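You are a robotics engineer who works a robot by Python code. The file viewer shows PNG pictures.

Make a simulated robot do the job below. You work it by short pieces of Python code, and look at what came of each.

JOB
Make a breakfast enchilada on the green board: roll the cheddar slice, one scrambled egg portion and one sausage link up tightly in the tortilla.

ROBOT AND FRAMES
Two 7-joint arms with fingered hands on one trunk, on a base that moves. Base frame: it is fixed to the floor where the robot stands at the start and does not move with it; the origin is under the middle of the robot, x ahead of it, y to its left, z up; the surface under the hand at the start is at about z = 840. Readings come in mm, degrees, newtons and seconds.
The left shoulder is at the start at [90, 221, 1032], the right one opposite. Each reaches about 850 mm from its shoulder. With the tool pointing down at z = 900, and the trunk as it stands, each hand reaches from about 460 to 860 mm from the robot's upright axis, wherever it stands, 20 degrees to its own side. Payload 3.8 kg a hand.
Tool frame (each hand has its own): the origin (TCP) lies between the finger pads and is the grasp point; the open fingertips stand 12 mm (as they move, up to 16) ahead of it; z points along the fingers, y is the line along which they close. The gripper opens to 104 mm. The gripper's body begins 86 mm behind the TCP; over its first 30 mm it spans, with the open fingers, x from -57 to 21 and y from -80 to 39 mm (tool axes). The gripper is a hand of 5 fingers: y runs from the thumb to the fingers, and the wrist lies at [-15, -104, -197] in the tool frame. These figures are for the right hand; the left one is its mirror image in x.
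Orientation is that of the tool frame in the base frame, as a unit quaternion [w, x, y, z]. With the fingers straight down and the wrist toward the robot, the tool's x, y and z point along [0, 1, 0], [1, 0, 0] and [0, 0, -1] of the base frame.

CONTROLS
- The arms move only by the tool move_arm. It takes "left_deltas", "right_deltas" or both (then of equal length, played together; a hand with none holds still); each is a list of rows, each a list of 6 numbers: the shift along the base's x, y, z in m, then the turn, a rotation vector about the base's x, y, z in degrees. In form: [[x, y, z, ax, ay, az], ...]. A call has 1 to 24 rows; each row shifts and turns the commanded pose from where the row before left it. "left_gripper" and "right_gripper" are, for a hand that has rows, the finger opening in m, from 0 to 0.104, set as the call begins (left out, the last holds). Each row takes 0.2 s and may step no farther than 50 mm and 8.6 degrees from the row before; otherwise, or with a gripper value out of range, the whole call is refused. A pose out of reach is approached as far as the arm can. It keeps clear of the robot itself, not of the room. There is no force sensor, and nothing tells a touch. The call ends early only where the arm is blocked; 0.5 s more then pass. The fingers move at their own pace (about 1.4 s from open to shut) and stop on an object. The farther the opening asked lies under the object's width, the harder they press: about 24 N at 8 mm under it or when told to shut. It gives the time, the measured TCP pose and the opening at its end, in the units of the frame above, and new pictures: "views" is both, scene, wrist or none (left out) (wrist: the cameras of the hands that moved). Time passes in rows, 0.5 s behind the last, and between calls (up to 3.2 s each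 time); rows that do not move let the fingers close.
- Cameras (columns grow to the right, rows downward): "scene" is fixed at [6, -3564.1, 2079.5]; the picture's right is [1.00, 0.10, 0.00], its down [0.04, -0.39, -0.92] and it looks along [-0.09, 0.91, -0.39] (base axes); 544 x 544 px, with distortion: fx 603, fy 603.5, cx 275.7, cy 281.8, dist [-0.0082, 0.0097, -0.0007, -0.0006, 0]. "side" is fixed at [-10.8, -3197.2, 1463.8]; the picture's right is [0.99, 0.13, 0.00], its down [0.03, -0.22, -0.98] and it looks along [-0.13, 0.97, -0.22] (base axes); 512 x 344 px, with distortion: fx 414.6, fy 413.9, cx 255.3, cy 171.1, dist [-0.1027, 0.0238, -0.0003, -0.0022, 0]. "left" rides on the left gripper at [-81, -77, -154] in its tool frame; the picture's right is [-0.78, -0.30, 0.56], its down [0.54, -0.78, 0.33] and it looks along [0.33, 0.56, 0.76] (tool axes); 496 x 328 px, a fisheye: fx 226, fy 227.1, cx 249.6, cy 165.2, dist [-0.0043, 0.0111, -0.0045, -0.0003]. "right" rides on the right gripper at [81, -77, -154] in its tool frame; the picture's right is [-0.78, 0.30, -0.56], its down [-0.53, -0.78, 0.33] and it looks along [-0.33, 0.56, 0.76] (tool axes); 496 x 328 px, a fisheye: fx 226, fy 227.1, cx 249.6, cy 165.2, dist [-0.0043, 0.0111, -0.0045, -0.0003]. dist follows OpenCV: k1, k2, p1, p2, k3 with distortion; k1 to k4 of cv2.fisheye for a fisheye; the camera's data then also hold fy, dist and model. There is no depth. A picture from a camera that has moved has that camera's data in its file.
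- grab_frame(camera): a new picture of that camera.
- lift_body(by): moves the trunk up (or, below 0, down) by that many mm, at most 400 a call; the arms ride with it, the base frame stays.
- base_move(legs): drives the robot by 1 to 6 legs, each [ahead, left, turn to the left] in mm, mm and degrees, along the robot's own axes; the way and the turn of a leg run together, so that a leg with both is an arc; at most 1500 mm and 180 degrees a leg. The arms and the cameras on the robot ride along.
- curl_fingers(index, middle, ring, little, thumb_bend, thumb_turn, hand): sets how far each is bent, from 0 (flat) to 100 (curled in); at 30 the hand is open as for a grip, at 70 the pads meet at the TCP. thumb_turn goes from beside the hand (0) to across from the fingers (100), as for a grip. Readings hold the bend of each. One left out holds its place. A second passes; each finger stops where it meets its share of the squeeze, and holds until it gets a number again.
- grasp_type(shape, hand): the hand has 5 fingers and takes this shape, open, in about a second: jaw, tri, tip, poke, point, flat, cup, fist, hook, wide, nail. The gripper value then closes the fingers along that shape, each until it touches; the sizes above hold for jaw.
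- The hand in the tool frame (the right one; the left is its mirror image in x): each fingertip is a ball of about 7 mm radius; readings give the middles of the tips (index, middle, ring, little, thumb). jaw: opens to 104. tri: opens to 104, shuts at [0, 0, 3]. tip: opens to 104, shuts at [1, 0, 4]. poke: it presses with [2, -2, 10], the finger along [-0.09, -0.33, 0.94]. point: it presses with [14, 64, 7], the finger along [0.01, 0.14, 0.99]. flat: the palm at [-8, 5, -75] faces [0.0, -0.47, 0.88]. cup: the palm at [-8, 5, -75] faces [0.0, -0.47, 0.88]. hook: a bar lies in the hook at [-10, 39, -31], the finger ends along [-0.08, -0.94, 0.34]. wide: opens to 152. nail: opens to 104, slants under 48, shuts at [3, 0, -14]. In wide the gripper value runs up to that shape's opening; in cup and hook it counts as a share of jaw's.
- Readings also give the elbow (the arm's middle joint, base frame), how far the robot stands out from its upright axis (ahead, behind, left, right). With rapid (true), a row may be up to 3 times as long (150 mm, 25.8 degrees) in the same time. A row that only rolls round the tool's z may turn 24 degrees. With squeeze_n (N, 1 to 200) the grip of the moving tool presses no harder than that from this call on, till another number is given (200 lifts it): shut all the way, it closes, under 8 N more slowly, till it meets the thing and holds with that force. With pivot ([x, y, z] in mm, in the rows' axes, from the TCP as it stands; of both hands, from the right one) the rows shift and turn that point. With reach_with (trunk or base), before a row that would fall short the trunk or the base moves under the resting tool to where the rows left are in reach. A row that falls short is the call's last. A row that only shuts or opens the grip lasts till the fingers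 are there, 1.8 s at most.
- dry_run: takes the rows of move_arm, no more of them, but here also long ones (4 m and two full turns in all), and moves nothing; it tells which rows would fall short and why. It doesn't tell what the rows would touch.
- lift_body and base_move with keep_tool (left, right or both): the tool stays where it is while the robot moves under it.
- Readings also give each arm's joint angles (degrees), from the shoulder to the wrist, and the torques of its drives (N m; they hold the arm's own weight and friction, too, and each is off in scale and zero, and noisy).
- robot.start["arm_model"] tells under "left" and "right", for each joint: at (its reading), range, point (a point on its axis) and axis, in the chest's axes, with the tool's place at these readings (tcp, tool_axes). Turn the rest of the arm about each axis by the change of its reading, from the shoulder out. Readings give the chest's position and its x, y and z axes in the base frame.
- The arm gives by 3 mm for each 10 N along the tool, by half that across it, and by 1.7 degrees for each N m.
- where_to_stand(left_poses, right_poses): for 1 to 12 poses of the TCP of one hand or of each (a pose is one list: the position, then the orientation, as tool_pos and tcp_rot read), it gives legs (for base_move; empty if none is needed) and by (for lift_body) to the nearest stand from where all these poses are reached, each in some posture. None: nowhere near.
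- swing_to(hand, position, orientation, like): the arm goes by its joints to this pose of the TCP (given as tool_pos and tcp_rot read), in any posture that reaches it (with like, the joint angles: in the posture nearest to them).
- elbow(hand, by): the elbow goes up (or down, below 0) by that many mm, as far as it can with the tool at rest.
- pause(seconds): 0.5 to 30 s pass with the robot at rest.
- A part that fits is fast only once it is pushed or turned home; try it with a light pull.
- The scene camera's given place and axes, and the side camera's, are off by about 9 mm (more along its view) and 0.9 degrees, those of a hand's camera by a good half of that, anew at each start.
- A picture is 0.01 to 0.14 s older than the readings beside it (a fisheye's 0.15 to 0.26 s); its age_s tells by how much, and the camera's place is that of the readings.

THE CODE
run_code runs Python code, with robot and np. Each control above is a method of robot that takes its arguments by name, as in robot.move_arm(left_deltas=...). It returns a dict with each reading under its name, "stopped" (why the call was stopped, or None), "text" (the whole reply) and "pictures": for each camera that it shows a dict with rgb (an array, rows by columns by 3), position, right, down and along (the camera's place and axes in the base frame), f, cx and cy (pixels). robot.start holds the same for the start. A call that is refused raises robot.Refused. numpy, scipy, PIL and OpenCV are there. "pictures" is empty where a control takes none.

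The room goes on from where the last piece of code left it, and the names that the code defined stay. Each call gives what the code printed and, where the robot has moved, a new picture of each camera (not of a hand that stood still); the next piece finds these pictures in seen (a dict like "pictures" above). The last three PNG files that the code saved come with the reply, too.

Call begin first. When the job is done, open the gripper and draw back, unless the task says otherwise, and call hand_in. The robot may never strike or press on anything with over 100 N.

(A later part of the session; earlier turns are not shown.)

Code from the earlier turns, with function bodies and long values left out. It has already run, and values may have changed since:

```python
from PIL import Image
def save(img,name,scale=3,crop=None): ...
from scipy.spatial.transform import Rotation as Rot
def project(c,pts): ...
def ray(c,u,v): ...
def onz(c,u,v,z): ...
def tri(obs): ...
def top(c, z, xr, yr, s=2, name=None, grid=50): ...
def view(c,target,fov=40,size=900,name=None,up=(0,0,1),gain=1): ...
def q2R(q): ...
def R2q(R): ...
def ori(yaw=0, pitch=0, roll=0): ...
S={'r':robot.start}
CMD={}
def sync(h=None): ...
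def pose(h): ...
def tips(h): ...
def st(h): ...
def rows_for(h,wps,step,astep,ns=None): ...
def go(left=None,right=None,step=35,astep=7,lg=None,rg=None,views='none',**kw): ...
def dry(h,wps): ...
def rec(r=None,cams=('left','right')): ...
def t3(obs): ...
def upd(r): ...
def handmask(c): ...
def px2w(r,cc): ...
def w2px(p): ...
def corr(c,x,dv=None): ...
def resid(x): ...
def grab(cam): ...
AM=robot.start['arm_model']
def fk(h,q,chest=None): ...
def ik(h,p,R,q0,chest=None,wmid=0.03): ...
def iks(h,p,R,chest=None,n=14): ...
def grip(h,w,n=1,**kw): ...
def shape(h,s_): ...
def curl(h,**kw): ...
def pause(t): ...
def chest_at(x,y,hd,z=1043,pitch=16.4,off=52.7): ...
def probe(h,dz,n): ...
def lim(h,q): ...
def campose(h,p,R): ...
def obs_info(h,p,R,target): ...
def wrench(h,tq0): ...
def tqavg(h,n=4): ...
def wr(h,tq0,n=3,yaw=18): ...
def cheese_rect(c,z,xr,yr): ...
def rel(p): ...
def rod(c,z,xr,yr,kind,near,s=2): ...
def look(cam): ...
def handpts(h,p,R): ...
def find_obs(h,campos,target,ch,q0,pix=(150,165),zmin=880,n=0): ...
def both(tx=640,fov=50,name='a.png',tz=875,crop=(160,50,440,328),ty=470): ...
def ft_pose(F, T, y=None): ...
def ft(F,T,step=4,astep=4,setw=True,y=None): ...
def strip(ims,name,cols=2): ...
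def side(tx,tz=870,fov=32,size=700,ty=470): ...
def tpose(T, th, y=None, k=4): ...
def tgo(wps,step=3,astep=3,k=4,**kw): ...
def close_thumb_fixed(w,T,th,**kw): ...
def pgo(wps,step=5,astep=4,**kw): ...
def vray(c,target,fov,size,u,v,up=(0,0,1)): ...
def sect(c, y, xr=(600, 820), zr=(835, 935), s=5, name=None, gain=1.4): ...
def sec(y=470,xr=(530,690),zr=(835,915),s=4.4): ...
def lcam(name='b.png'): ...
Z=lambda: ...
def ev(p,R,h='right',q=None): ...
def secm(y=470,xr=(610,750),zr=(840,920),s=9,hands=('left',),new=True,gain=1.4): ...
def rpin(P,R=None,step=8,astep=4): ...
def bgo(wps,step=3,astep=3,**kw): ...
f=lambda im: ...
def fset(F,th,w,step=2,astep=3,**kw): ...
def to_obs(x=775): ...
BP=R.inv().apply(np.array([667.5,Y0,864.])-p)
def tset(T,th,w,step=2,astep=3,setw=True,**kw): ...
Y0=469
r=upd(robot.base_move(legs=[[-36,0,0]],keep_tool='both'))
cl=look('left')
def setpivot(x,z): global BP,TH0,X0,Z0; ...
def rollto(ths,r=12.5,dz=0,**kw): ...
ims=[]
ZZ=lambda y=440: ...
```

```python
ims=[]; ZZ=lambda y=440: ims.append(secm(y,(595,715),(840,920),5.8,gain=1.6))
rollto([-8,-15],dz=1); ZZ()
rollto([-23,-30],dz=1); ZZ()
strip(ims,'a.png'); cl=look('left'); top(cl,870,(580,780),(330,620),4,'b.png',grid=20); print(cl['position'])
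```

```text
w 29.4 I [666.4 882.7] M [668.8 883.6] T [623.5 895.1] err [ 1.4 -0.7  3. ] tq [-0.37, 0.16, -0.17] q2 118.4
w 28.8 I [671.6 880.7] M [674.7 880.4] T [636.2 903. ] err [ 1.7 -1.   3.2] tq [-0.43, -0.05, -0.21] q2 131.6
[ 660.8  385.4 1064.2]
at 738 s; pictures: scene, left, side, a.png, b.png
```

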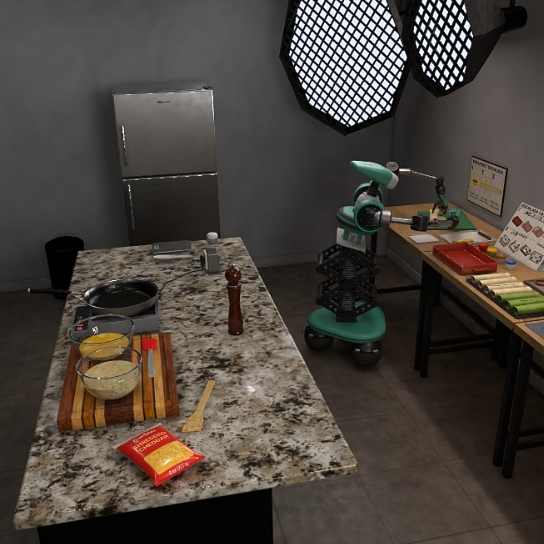

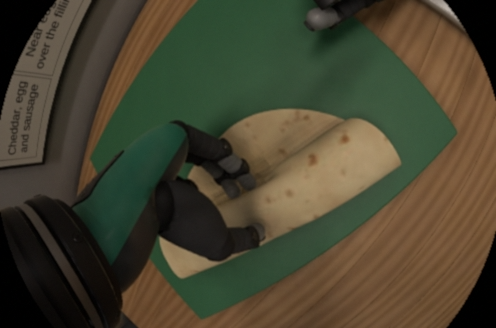

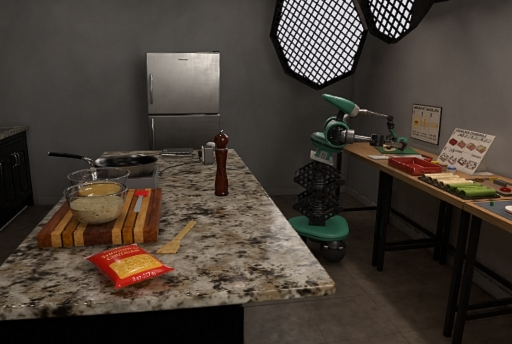

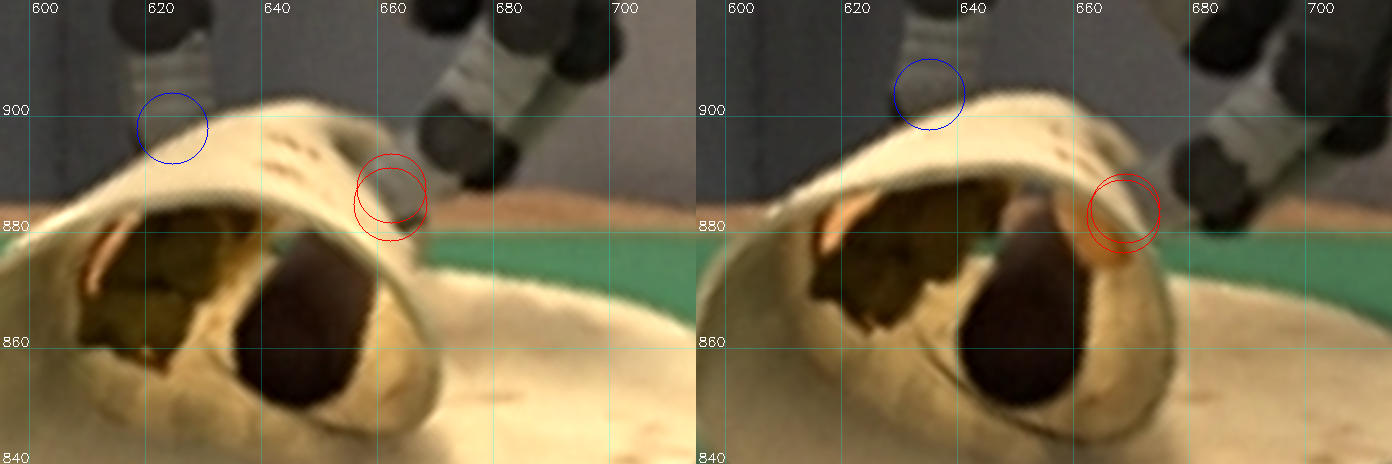

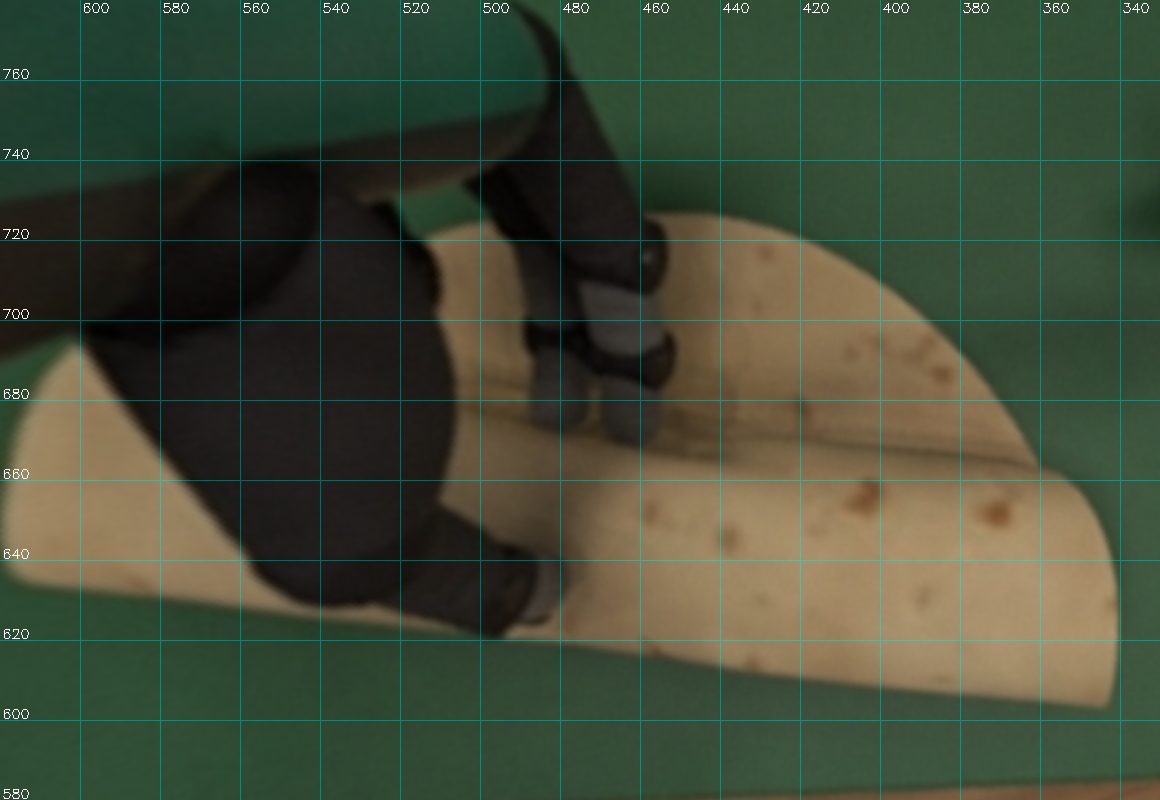

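```python
ims=[]; ZZ=lambda y=440: ims.append(secm(y,(600,720),(840,920),5.8,gain=1.6))
rollto([-38],dz=1.5); ZZ()
rollto([-46],dz=1.5); ZZ()
strip(ims,'a.png'); print(S['r']['left_joint angles'])
```

```text
w 27.9 I [672.7 879.1] M [676.8 878.2] T [641.3 905.6] err [ 0.  -1.1  2.8] tq [-0.36, 0.49, -0.09] q2 137.9
w 27.4 I [676.8 874.7] M [679.2 875.2] T [650.  903.5] err [ 1.  -0.4  0.7] tq [-0.23, 0.3, -0.13] q2 142.5
[-44.3, 142.5, 43.7, 58.6, 125.0, -90.0, 3.1]
at 743 s; pictures: scene, left, side, a.png
```

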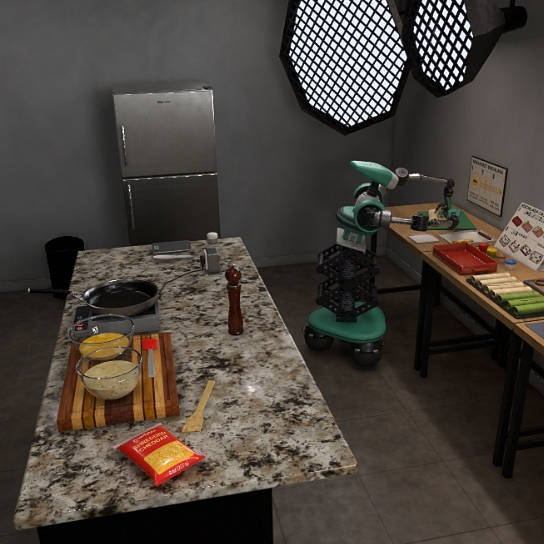

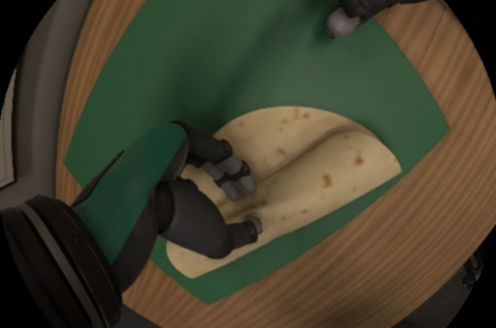

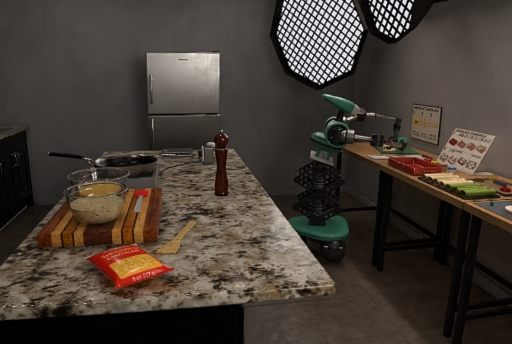

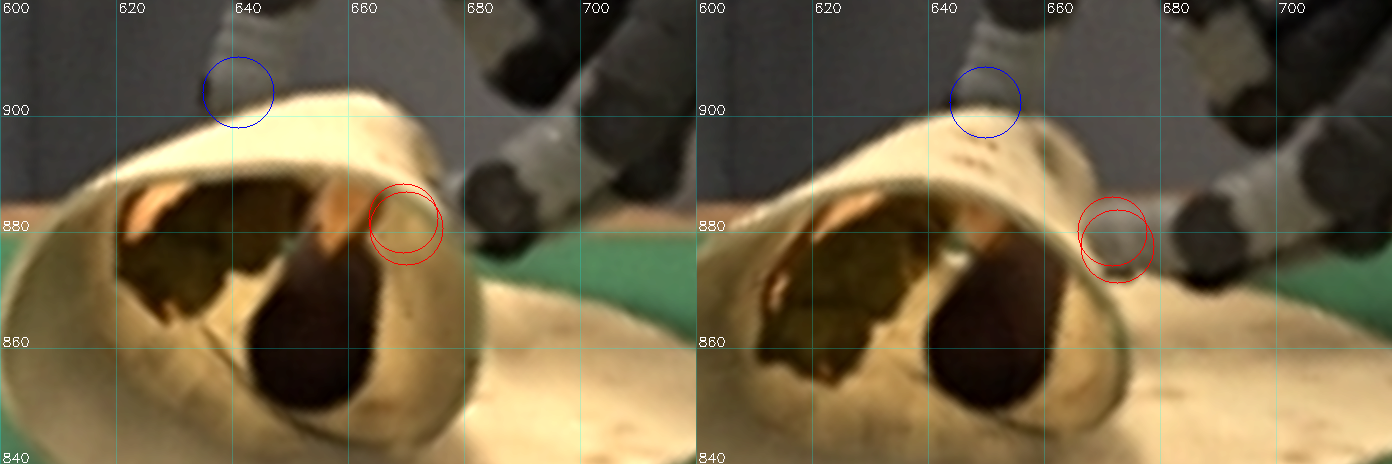

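```python
tset((650,908),-42,42,step=4)
tset((640,950),-20,50,step=10)
cl=look('left'); top(cl,860,(580,780),(330,620),4,'b.png',grid=20); print(cl['position'])
r=upd(robot.base_move(legs=[[-36,0,0]],keep_tool='both')); print(r['stopped'],S['r']['robot x, y, heading'])
go(left=(np.array([585,462,900.]),ori(-6,26)),step=15,astep=5)
shape('left','flat'); st('left'); print(S['r']['left_fingertips']); print(tips('left')); print(S['r']['left_joint angles'],S['r']['left_elbow'],S['r']['right_elbow'])
Image.fromarray(secm(470,(480,760),(835,1010),5,gain=1.8)).save('a.png')
```

```text
w 41.0 I [687.4 870.7] M [689.7 870.9] T [647.8 910.7] err [-1.6 -0.2  1.8] tq [-0.17, 0.14, -0.08]
w 48.2 I [698.8 928.7] M [700.4 928. ] T [639.5 952.6] err [0.4 0.3 2.2] tq [-0.19, 0.34, -0.12]
[ 644.3  385.3 1113.5]
None [60.2, 126.1, -0.3]
left pos [585.8 461.8 901.5] err [ 0.8 -0.2  1.5] rerr [-0.1  0.6 -0.3] w 96.1 bend [2.0, 5.0, 5.0, 16.0, 34.0, 10.0]
[[-11.8, 93.4, -22.9], [9.9, 99.3, -13.1], [32.8, 91.8, -18.1], [57.5, 65.9, -26.8], [-46.2, 52.9, -45.6]]
[[658.6 442.1 962.4]
 [670.4 462.6 956. ]
 [664.1 486.4 957.2]
 [639.8 513.9 953.9]
 [608.8 413.  965.5]]
[-18.1, 67.0, 42.4, 134.0, 54.0, -49.4, 28.5] [118.1, 623.1, 944.1] [438.6, -56.3, 999.6]
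at 753 s; pictures: scene, left, side, b.png, a.png
```

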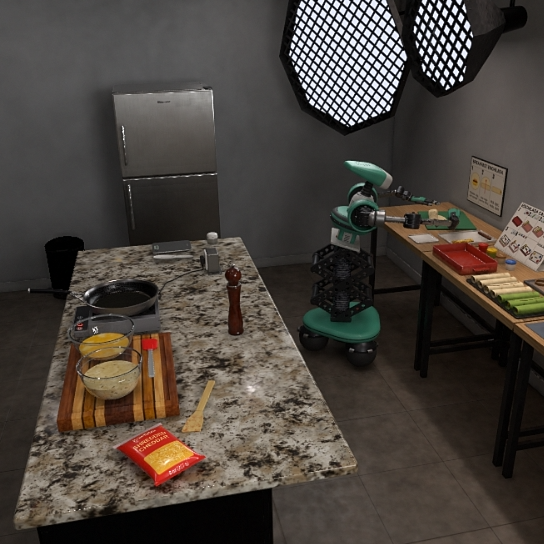

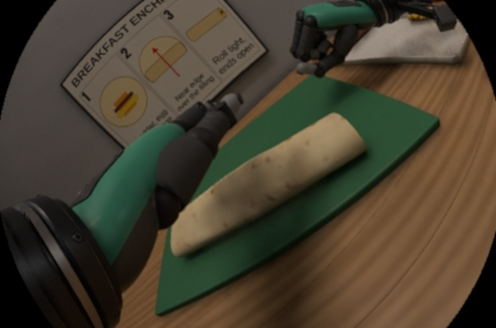

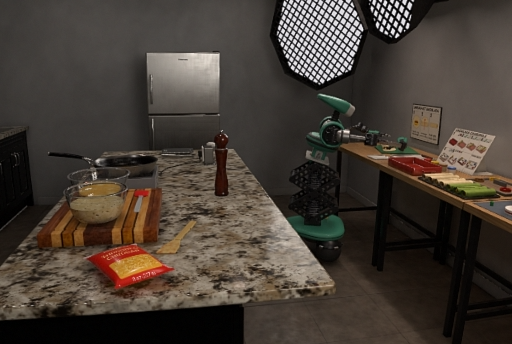

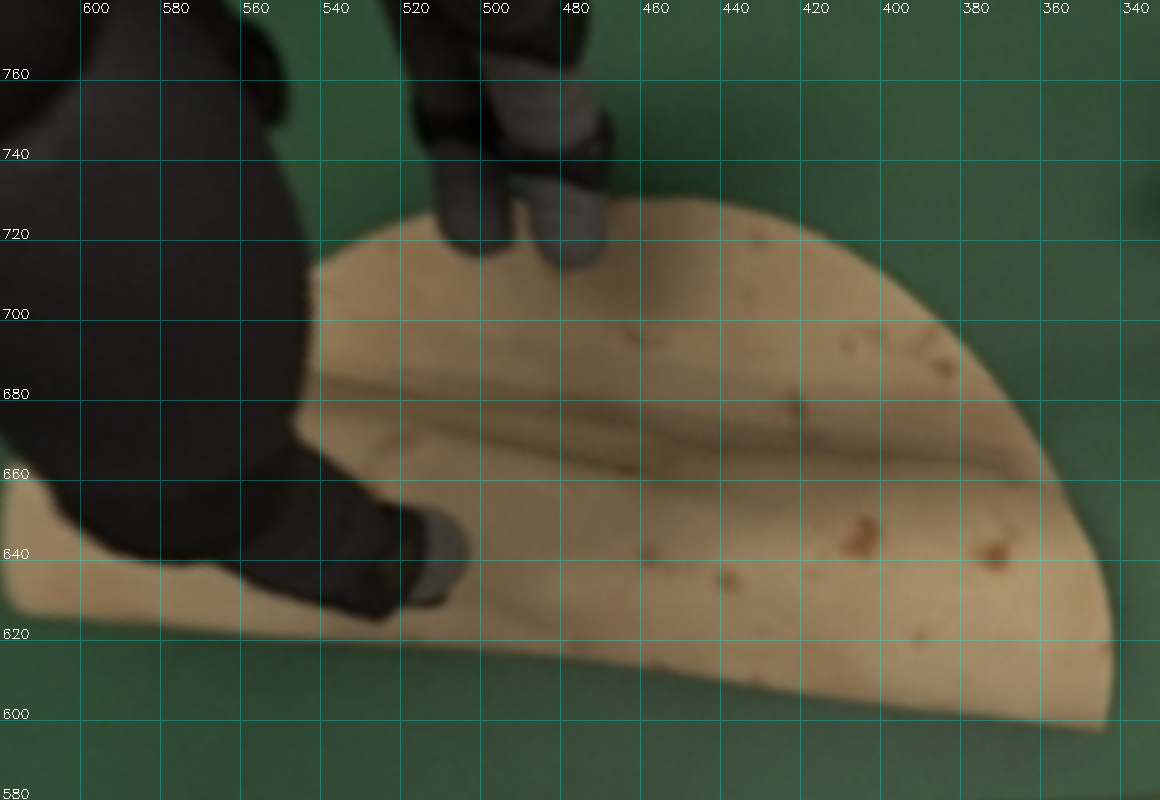

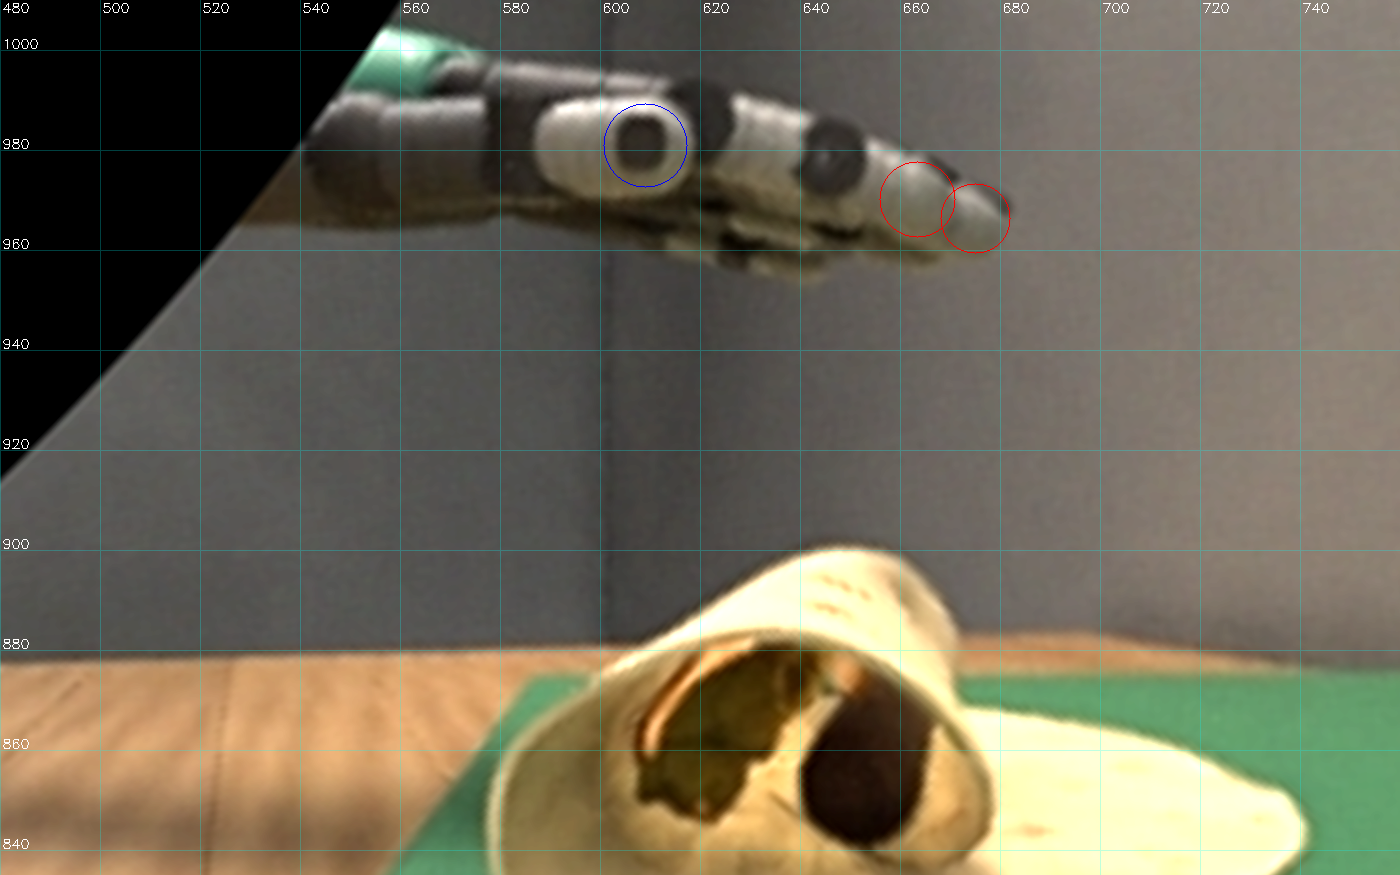

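```python
r=upd(robot.curl_fingers(index=0,middle=0,ring=0,little=0,thumb_bend=20,thumb_turn=0,hand='left')); st('left'); print(S['r']['left_fingertips']); print(tips('left'))
p,R=CMD['left']; go(left=(p+np.array([5,0,-45]),R),step=10); print(tips('left'),S['r']['left_joint angles'],S['r']['left_elbow'])
Image.fromarray(secm(470,(500,760),(835,965),5.4,gain=1.8)).save('a.png'); save(grab('left'),'b.png',2.6)
```

```text
left pos [585.2 460.7 901.9] err [ 0.2 -1.3  1.9] rerr [-0.1  0.6 -0.1] w 69.1 bend [0.0, 0.0, 0.0, 0.0, 33.0, 5.0]
[[-11.6, 95.4, -23.7], [10.6, 109.5, -23.7], [33.2, 101.3, -29.0], [55.2, 79.6, -39.8], [-69.3, 40.8, -50.0]]
[[659.5 441.3 964.4]
 [674.5 462.  970.3]
 [667.3 485.5 971.5]
 [645.5 510.  971.9]
 [593.1 390.4 964.8]]
[[664.6 442.4 919.6]
 [679.6 463.1 925.5]
 [671.9 486.1 920. ]
 [650.6 511.1 927.1]
 [577.1 375.2 918.9]] [-20.6, 66.5, 36.2, 132.6, 46.2, -42.9, 31.5] [113.1, 618.8, 939.9]
at 757 s; pictures: scene, left, side, a.png, b.png
```

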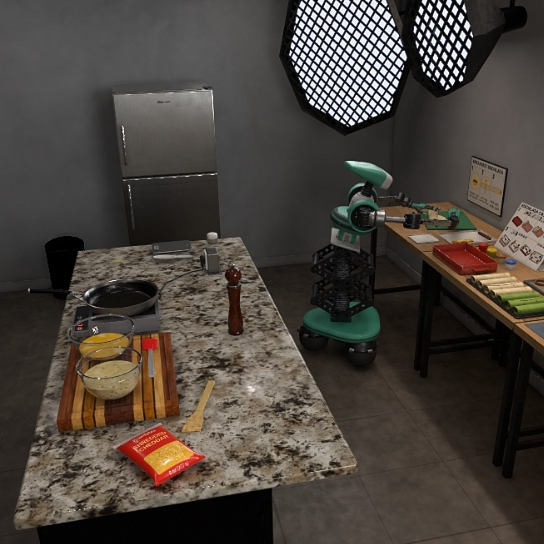

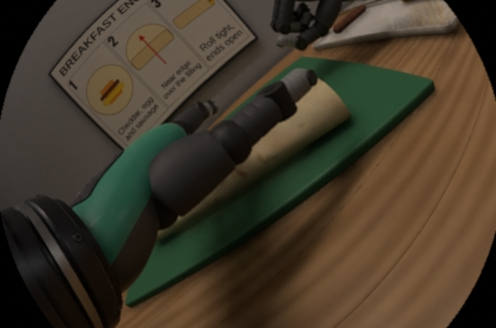

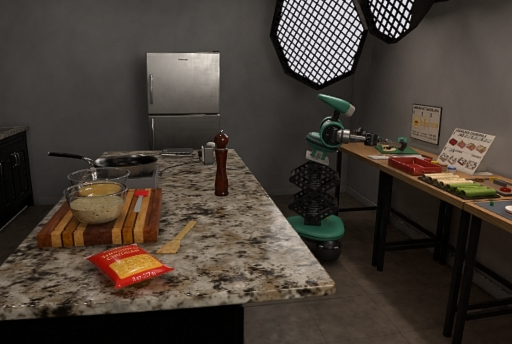

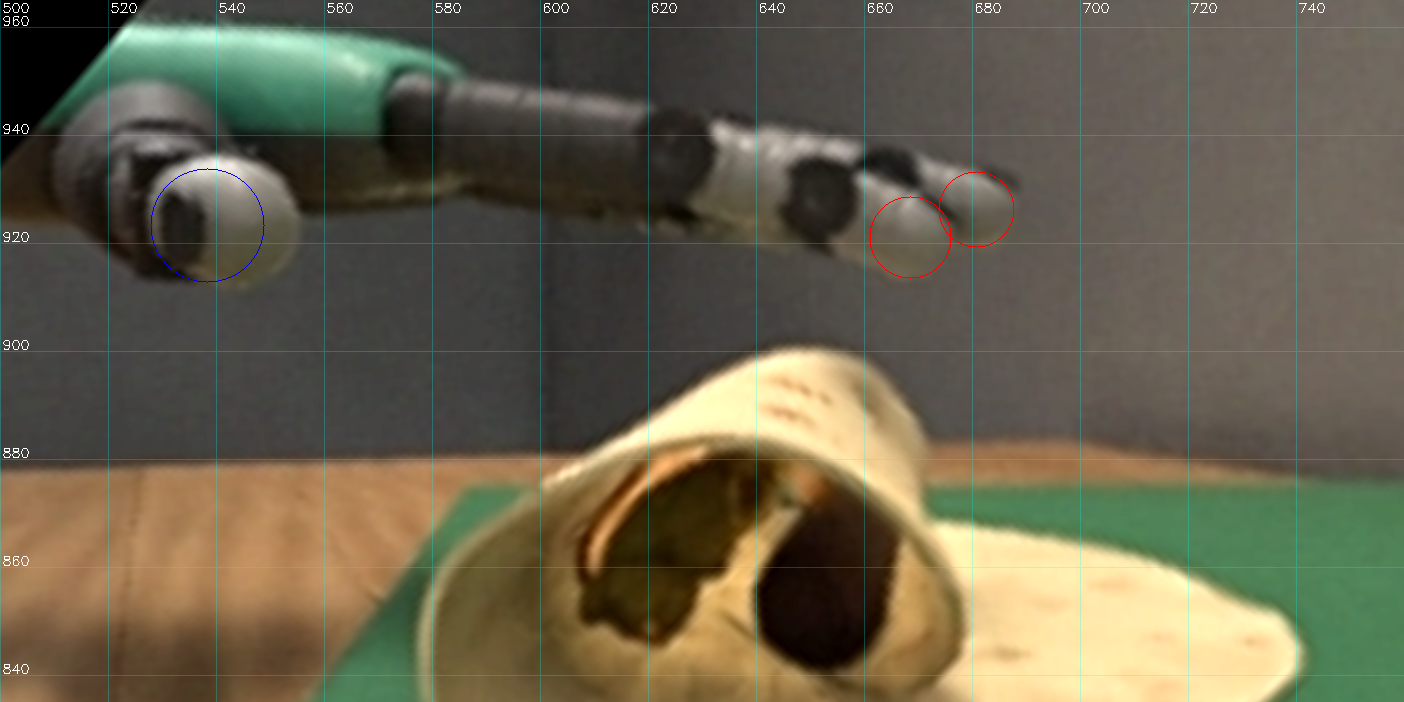

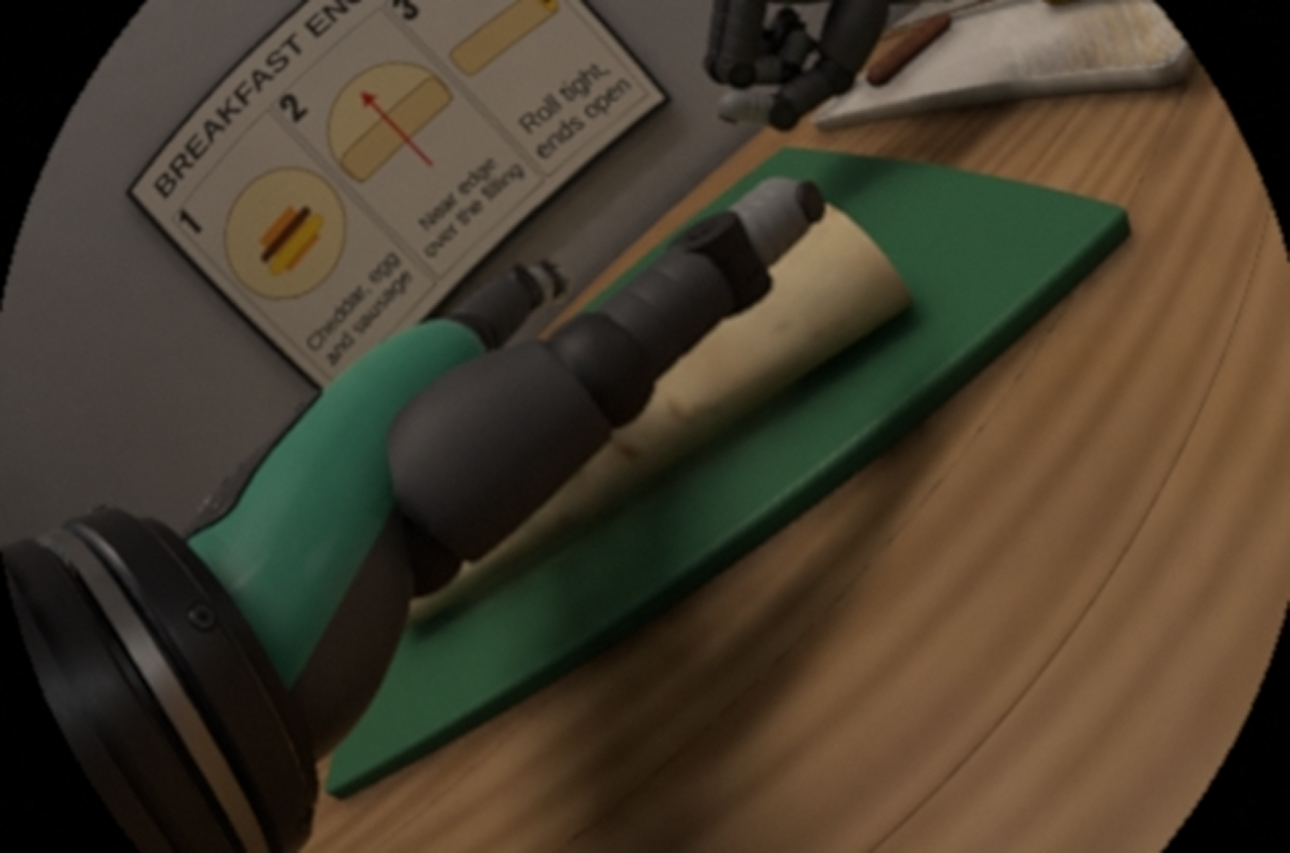

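```python
def axes(h):
    m=AM[h]; q=S['r'][h+'_joint angles']; R=np.array(S['r']['chest axes']).T; A=[]
    for i in range(7):
        ax=np.array(m['axis'][i]); ax=ax/np.linalg.norm(ax); A.append(R@ax)
        R=R@Rot.from_rotvec(ax*np.radians(q[i]-m['at'][i])).as_matrix()
    return np.array(A)
def Mw(h='left'):
    return np.linalg.solve(axes(h)[4:],np.array(S['r'][h+'_joint torques'][4:]))
YAW=-6; RF=ori(YAW,32); FT=np.array([10.6,109.5,-23.7])   # middle fingertip in tool frame
def hgo(P,step=3):
    go(left=(np.array(P,float)-RF.apply(FT),RF),step=step,astep=3); S['P']=np.array(P,float)
hgo([672,463,912],step=5)
ms=[]
for i in range(4): pause(0.5); ms.append(Mw())
M0=np.mean(ms,0); print(np.round(ms,2)); print(tips('left'),S['r']['left_joint angles'],S['r']['left_elbow'])
def Fz(xc):
    wrist=fk('left',S['r']['left_joint angles'])[2][5]; d=Mw()-M0
    return d[1]/((xc-wrist[0])/1000),d
for z in (906,903,901,899,897):
    hgo([672,463,z],step=2); F,d=Fz(646); print(z,'F %.1f'%F,np.round(d,2),tips('left')[:,2])
    if F>2.5: break
Image.fromarray(secm(470,(540,760),(835,945),6,gain=1.8)).save('a.png')
```

```text
[[-0.  -1.1  0.1]
 [-0.  -1.1  0. ]
 [-0.  -1.2  0.1]
 [-0.  -1.1  0.1]]
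[[658.4 441.6 906.9]
 [672.8 462.3 914.2]
 [665.5 484.8 912.7]
 [644.1 510.4 912.1]
 [509.3 360.9 892.1]] [-20.9, 59.8, 30.9, 132.9, 35.9, -34.8, 32.0] [94.6, 605.0, 913.1]
906 F 0.5 [ 0.   0.1 -0.1] [901.4 906.5 905.  904.4 886.3]
903 F 0.2 [0.1 0.  0. ] [899.9 905.  903.5 903.  884.9]
901 F 0.1 [0.  0.  0.1] [898.1 903.2 901.7 901.2 883.1]
899 F 0.2 [0.1 0.1 0.1] [894.6 899.7 898.2 897.7 879.6]
897 F 1.6 [ 0.1  0.4 -0.1] [894.2 899.3 897.8 896.4 879.2]
at 765 s; pictures: scene, left, side, a.png
```

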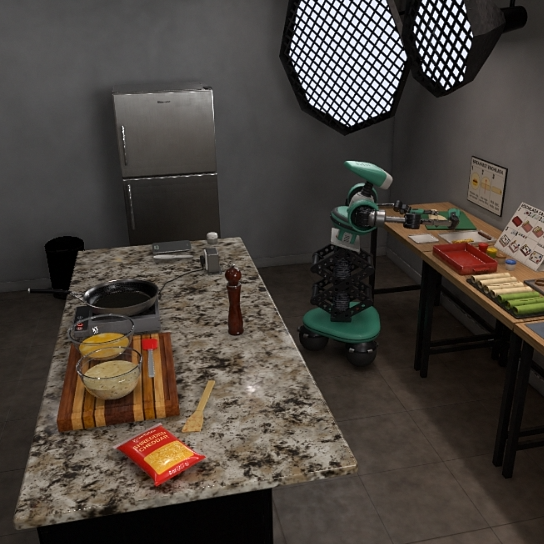

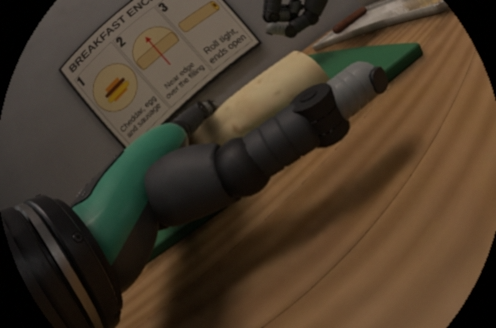

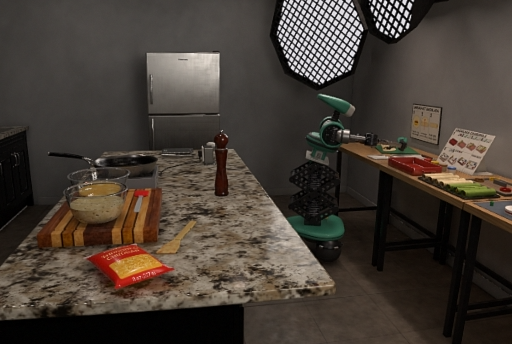

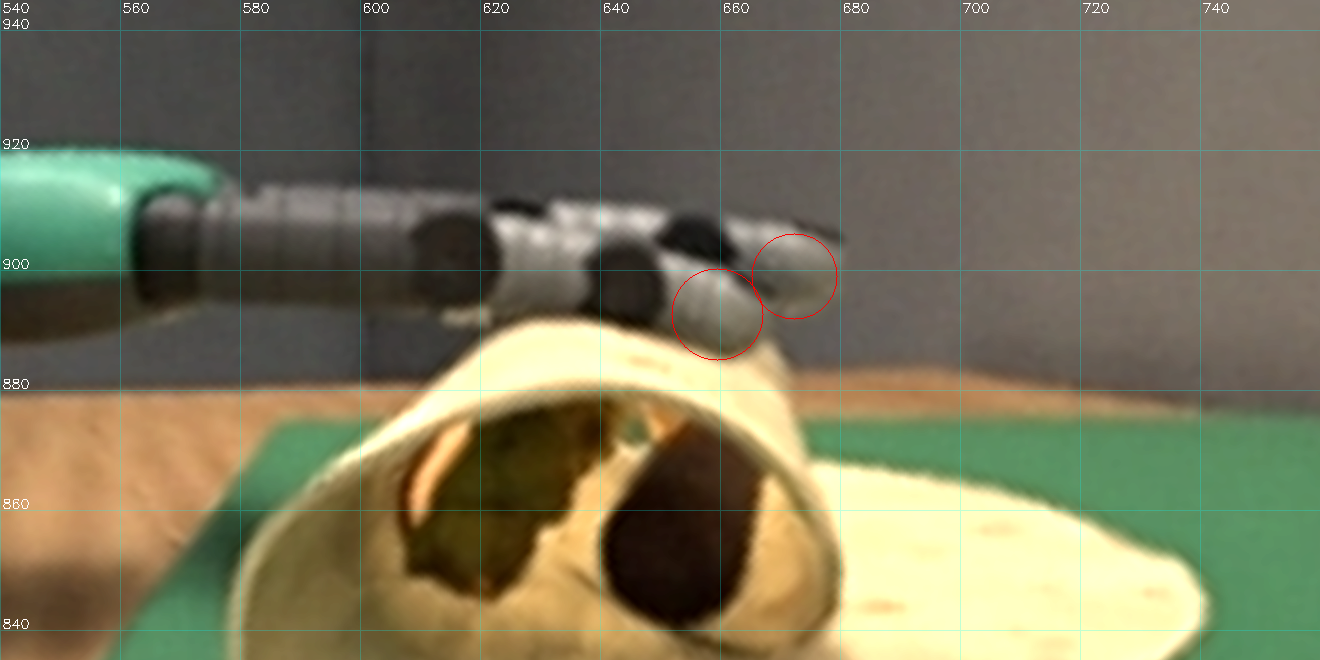

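```python
XC=646.
def rollflat(n,d=5,F0=2.5,pic=2,xr=(595,735)):
    global XC
    u=np.array([np.cos(np.radians(YAW)),np.sin(np.radians(YAW)),0])
    for i in range(n):
        F,dm=Fz(XC); dz=np.clip((F-F0)*0.8,-1.5,3)
        hgo(S['P']+u*d+[0,0,dz],step=2); XC+=d/2
        F,dm=Fz(XC); print(np.round(S['P'],1),'F %.1f'%F,np.round(dm,2),'tipz',tips('left')[:3,2],'elb',S['r']['left_elbow'])
        if F>9: print('high force'); ims.append(secm(440,xr,(835,920),5,gain=1.6)); break
        if (i+1)%pic==0: ims.append(secm(440,xr,(835,920),5,gain=1.6))
ims=[]; rollflat(6); strip(ims,'a.png')
```

```text
[677.  462.5 896.3] F 0.5 [0.  0.1 0.1] tipz [893.8 898.9 896.7] elb [94.3, 604.6, 905.4]
[681.9 462.  894.8] F 1.1 [0.1 0.3 0. ] tipz [892.5 896.9 892.9] elb [102.8, 605.3, 904.4]
[686.9 461.4 894.1] F 1.0 [ 0.1  0.2 -0.1] tipz [893.1 897.5 892.4] elb [109.5, 611.4, 912.4]
[691.9 460.9 892.9] F 1.8 [ 0.   0.4 -0. ] tipz [890.  894.4 887.6] elb [114.5, 605.6, 912.2]
[696.9 460.4 892. ] F 0.4 [0.1 0.1 0.1] tipz [890.4 896.8 889.9] elb [118.9, 608.7, 914.2]
[701.8 459.9 890.5] F 1.7 [0.1 0.4 0.1] tipz [888.7 895.2 886.5] elb [121.9, 611.0, 908.8]
at 773 s; pictures: scene, left, side, a.png
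```

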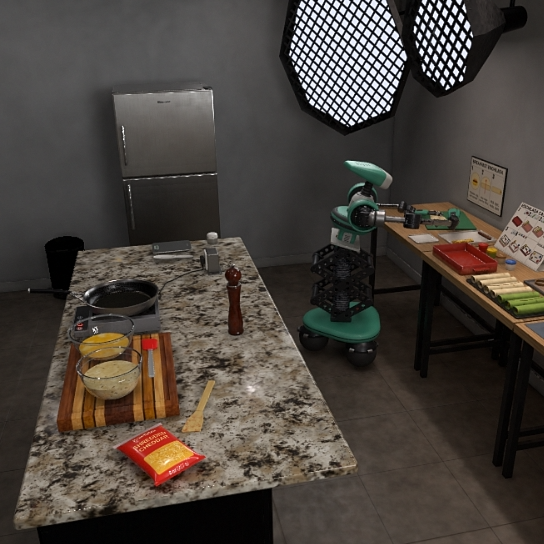

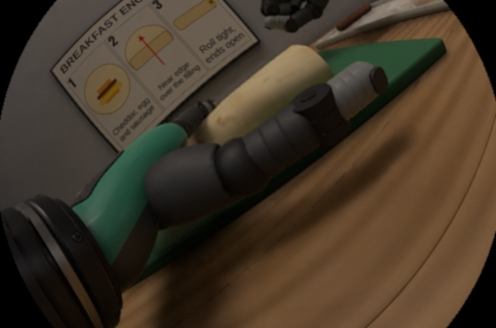

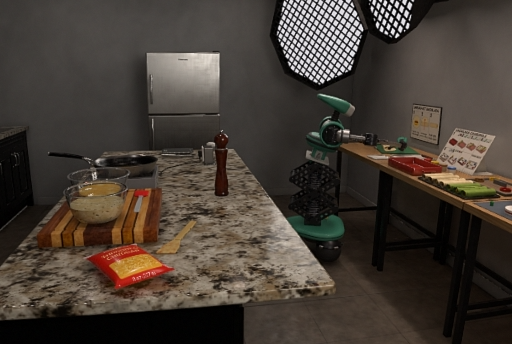

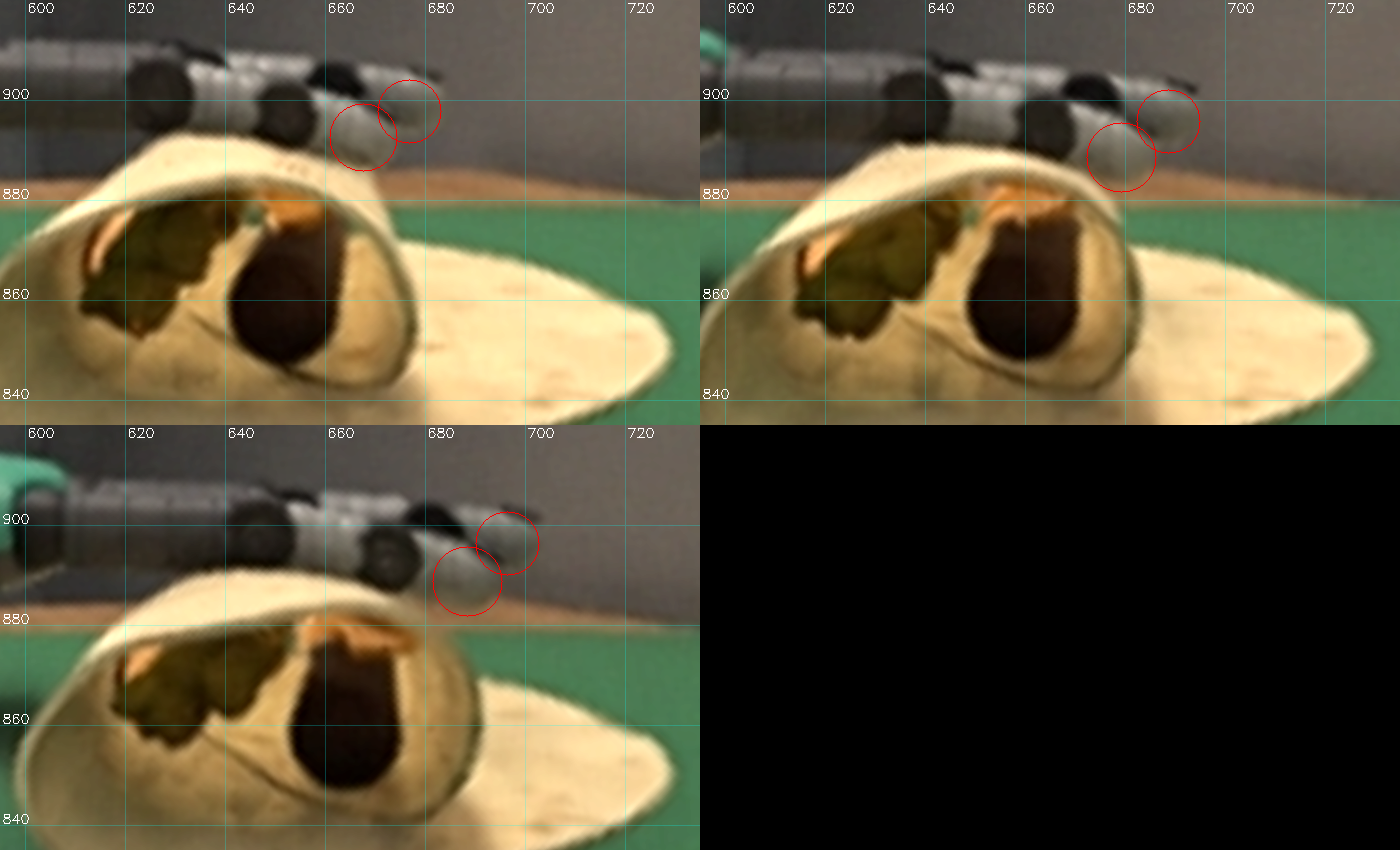

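```python
ims=[]; rollflat(8,F0=1.4,xr=(605,745)); strip(ims,'a.png')
```

```text
[706.8 459.3 891. ] F 1.6 [ 0.   0.4 -0.1] tipz [887.7 894.1 884.4] elb [129.1, 609.8, 912.7]
[711.8 458.8 891.2] F 0.5 [-0.1  0.1 -0. ] tipz [889.2 895.  884.3] elb [134.4, 613.3, 913.0]
[716.8 458.3 891. ] F 1.2 [ 0.   0.3 -0. ] tipz [887.7 893.5 880.9] elb [144.0, 611.8, 912.2]
[721.7 457.8 890.8] F 0.8 [0.  0.2 0.1] tipz [888.9 894.7 881.1] elb [146.0, 609.7, 912.0]
[726.7 457.3 890.8] F 1.0 [ 0.   0.2 -0.1] tipz [887.8 893.6 880. ] elb [150.7, 614.2, 913.1]
[731.7 456.7 890.5] F 1.4 [-0.   0.3 -0.1] tipz [887.4 893.2 879.9] elb [158.4, 612.6, 912.2]
[736.6 456.2 890.3] F 0.9 [0.1 0.2 0.1] tipz [887.6 893.4 880.2] elb [159.4, 613.6, 911.8]
[741.6 455.7 889.9] F 1.2 [0.1 0.2 0.1] tipz [886.8 892.6 879.4] elb [167.6, 609.4, 907.8]
at 785 s; pictures: scene, left, side, a.png
```

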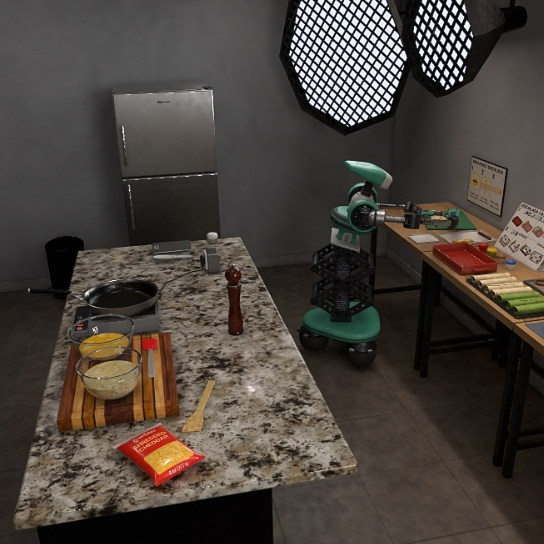

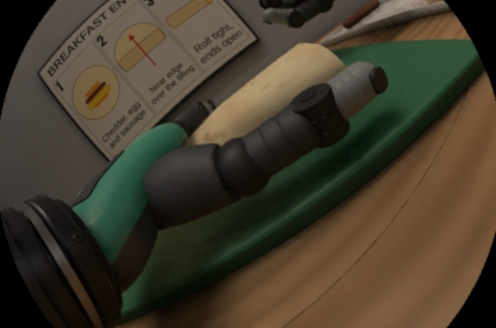

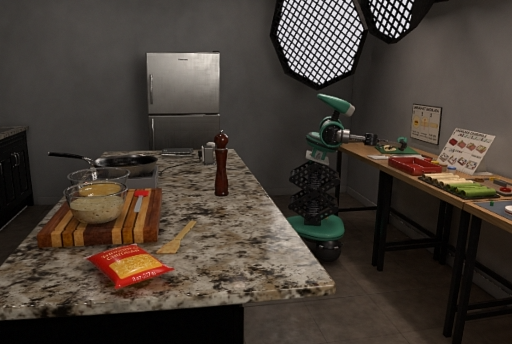

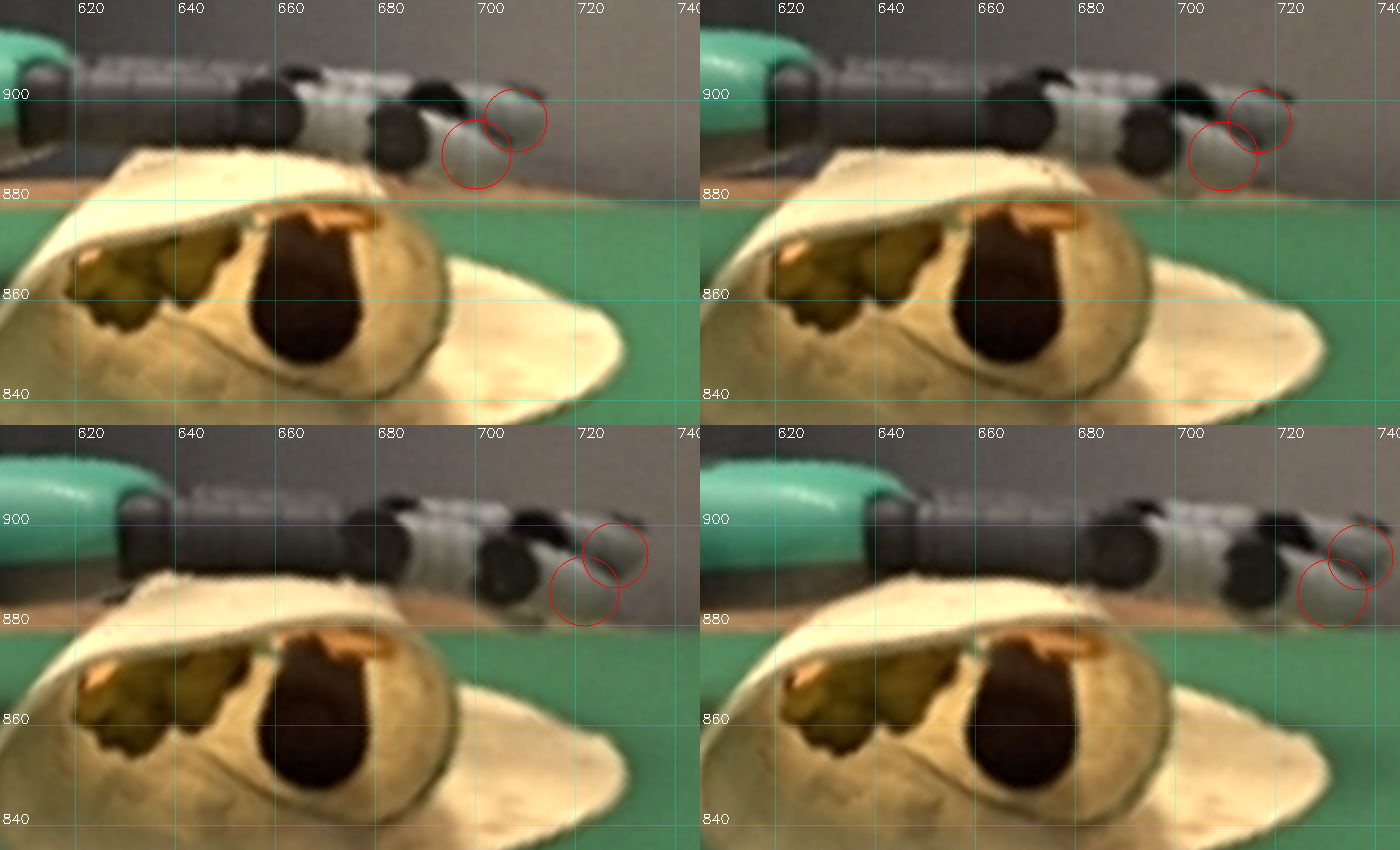

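```python
print(S['r']['left_bend'])
hgo(S['P']+[0,0,25],step=4); hgo([680,462,935],step=12)
r=upd(robot.curl_fingers(index=0,middle=0,ring=0,little=0,hand='left')); print(S['r']['left_bend'],tips('left'))
Image.fromarray(secm(410,(595,745),(835,920),9,gain=1.6)).save('a.png'); save(grab('left'),'b.png',2.6)
```

```text
[0.0, 0.0, 6.0, 0.0, 36.0, 2.0]
[0.0, 0.0, 6.0, 0.0, 36.0, 1.0] [[668.4 439.3 929.5]
 [682.7 460.9 936.7]
 [671.7 483.9 923.4]
 [652.6 509.1 934.9]
 [525.3 359.4 919. ]]
at 790 s; pictures: scene, left, side, a.png, b.png
```

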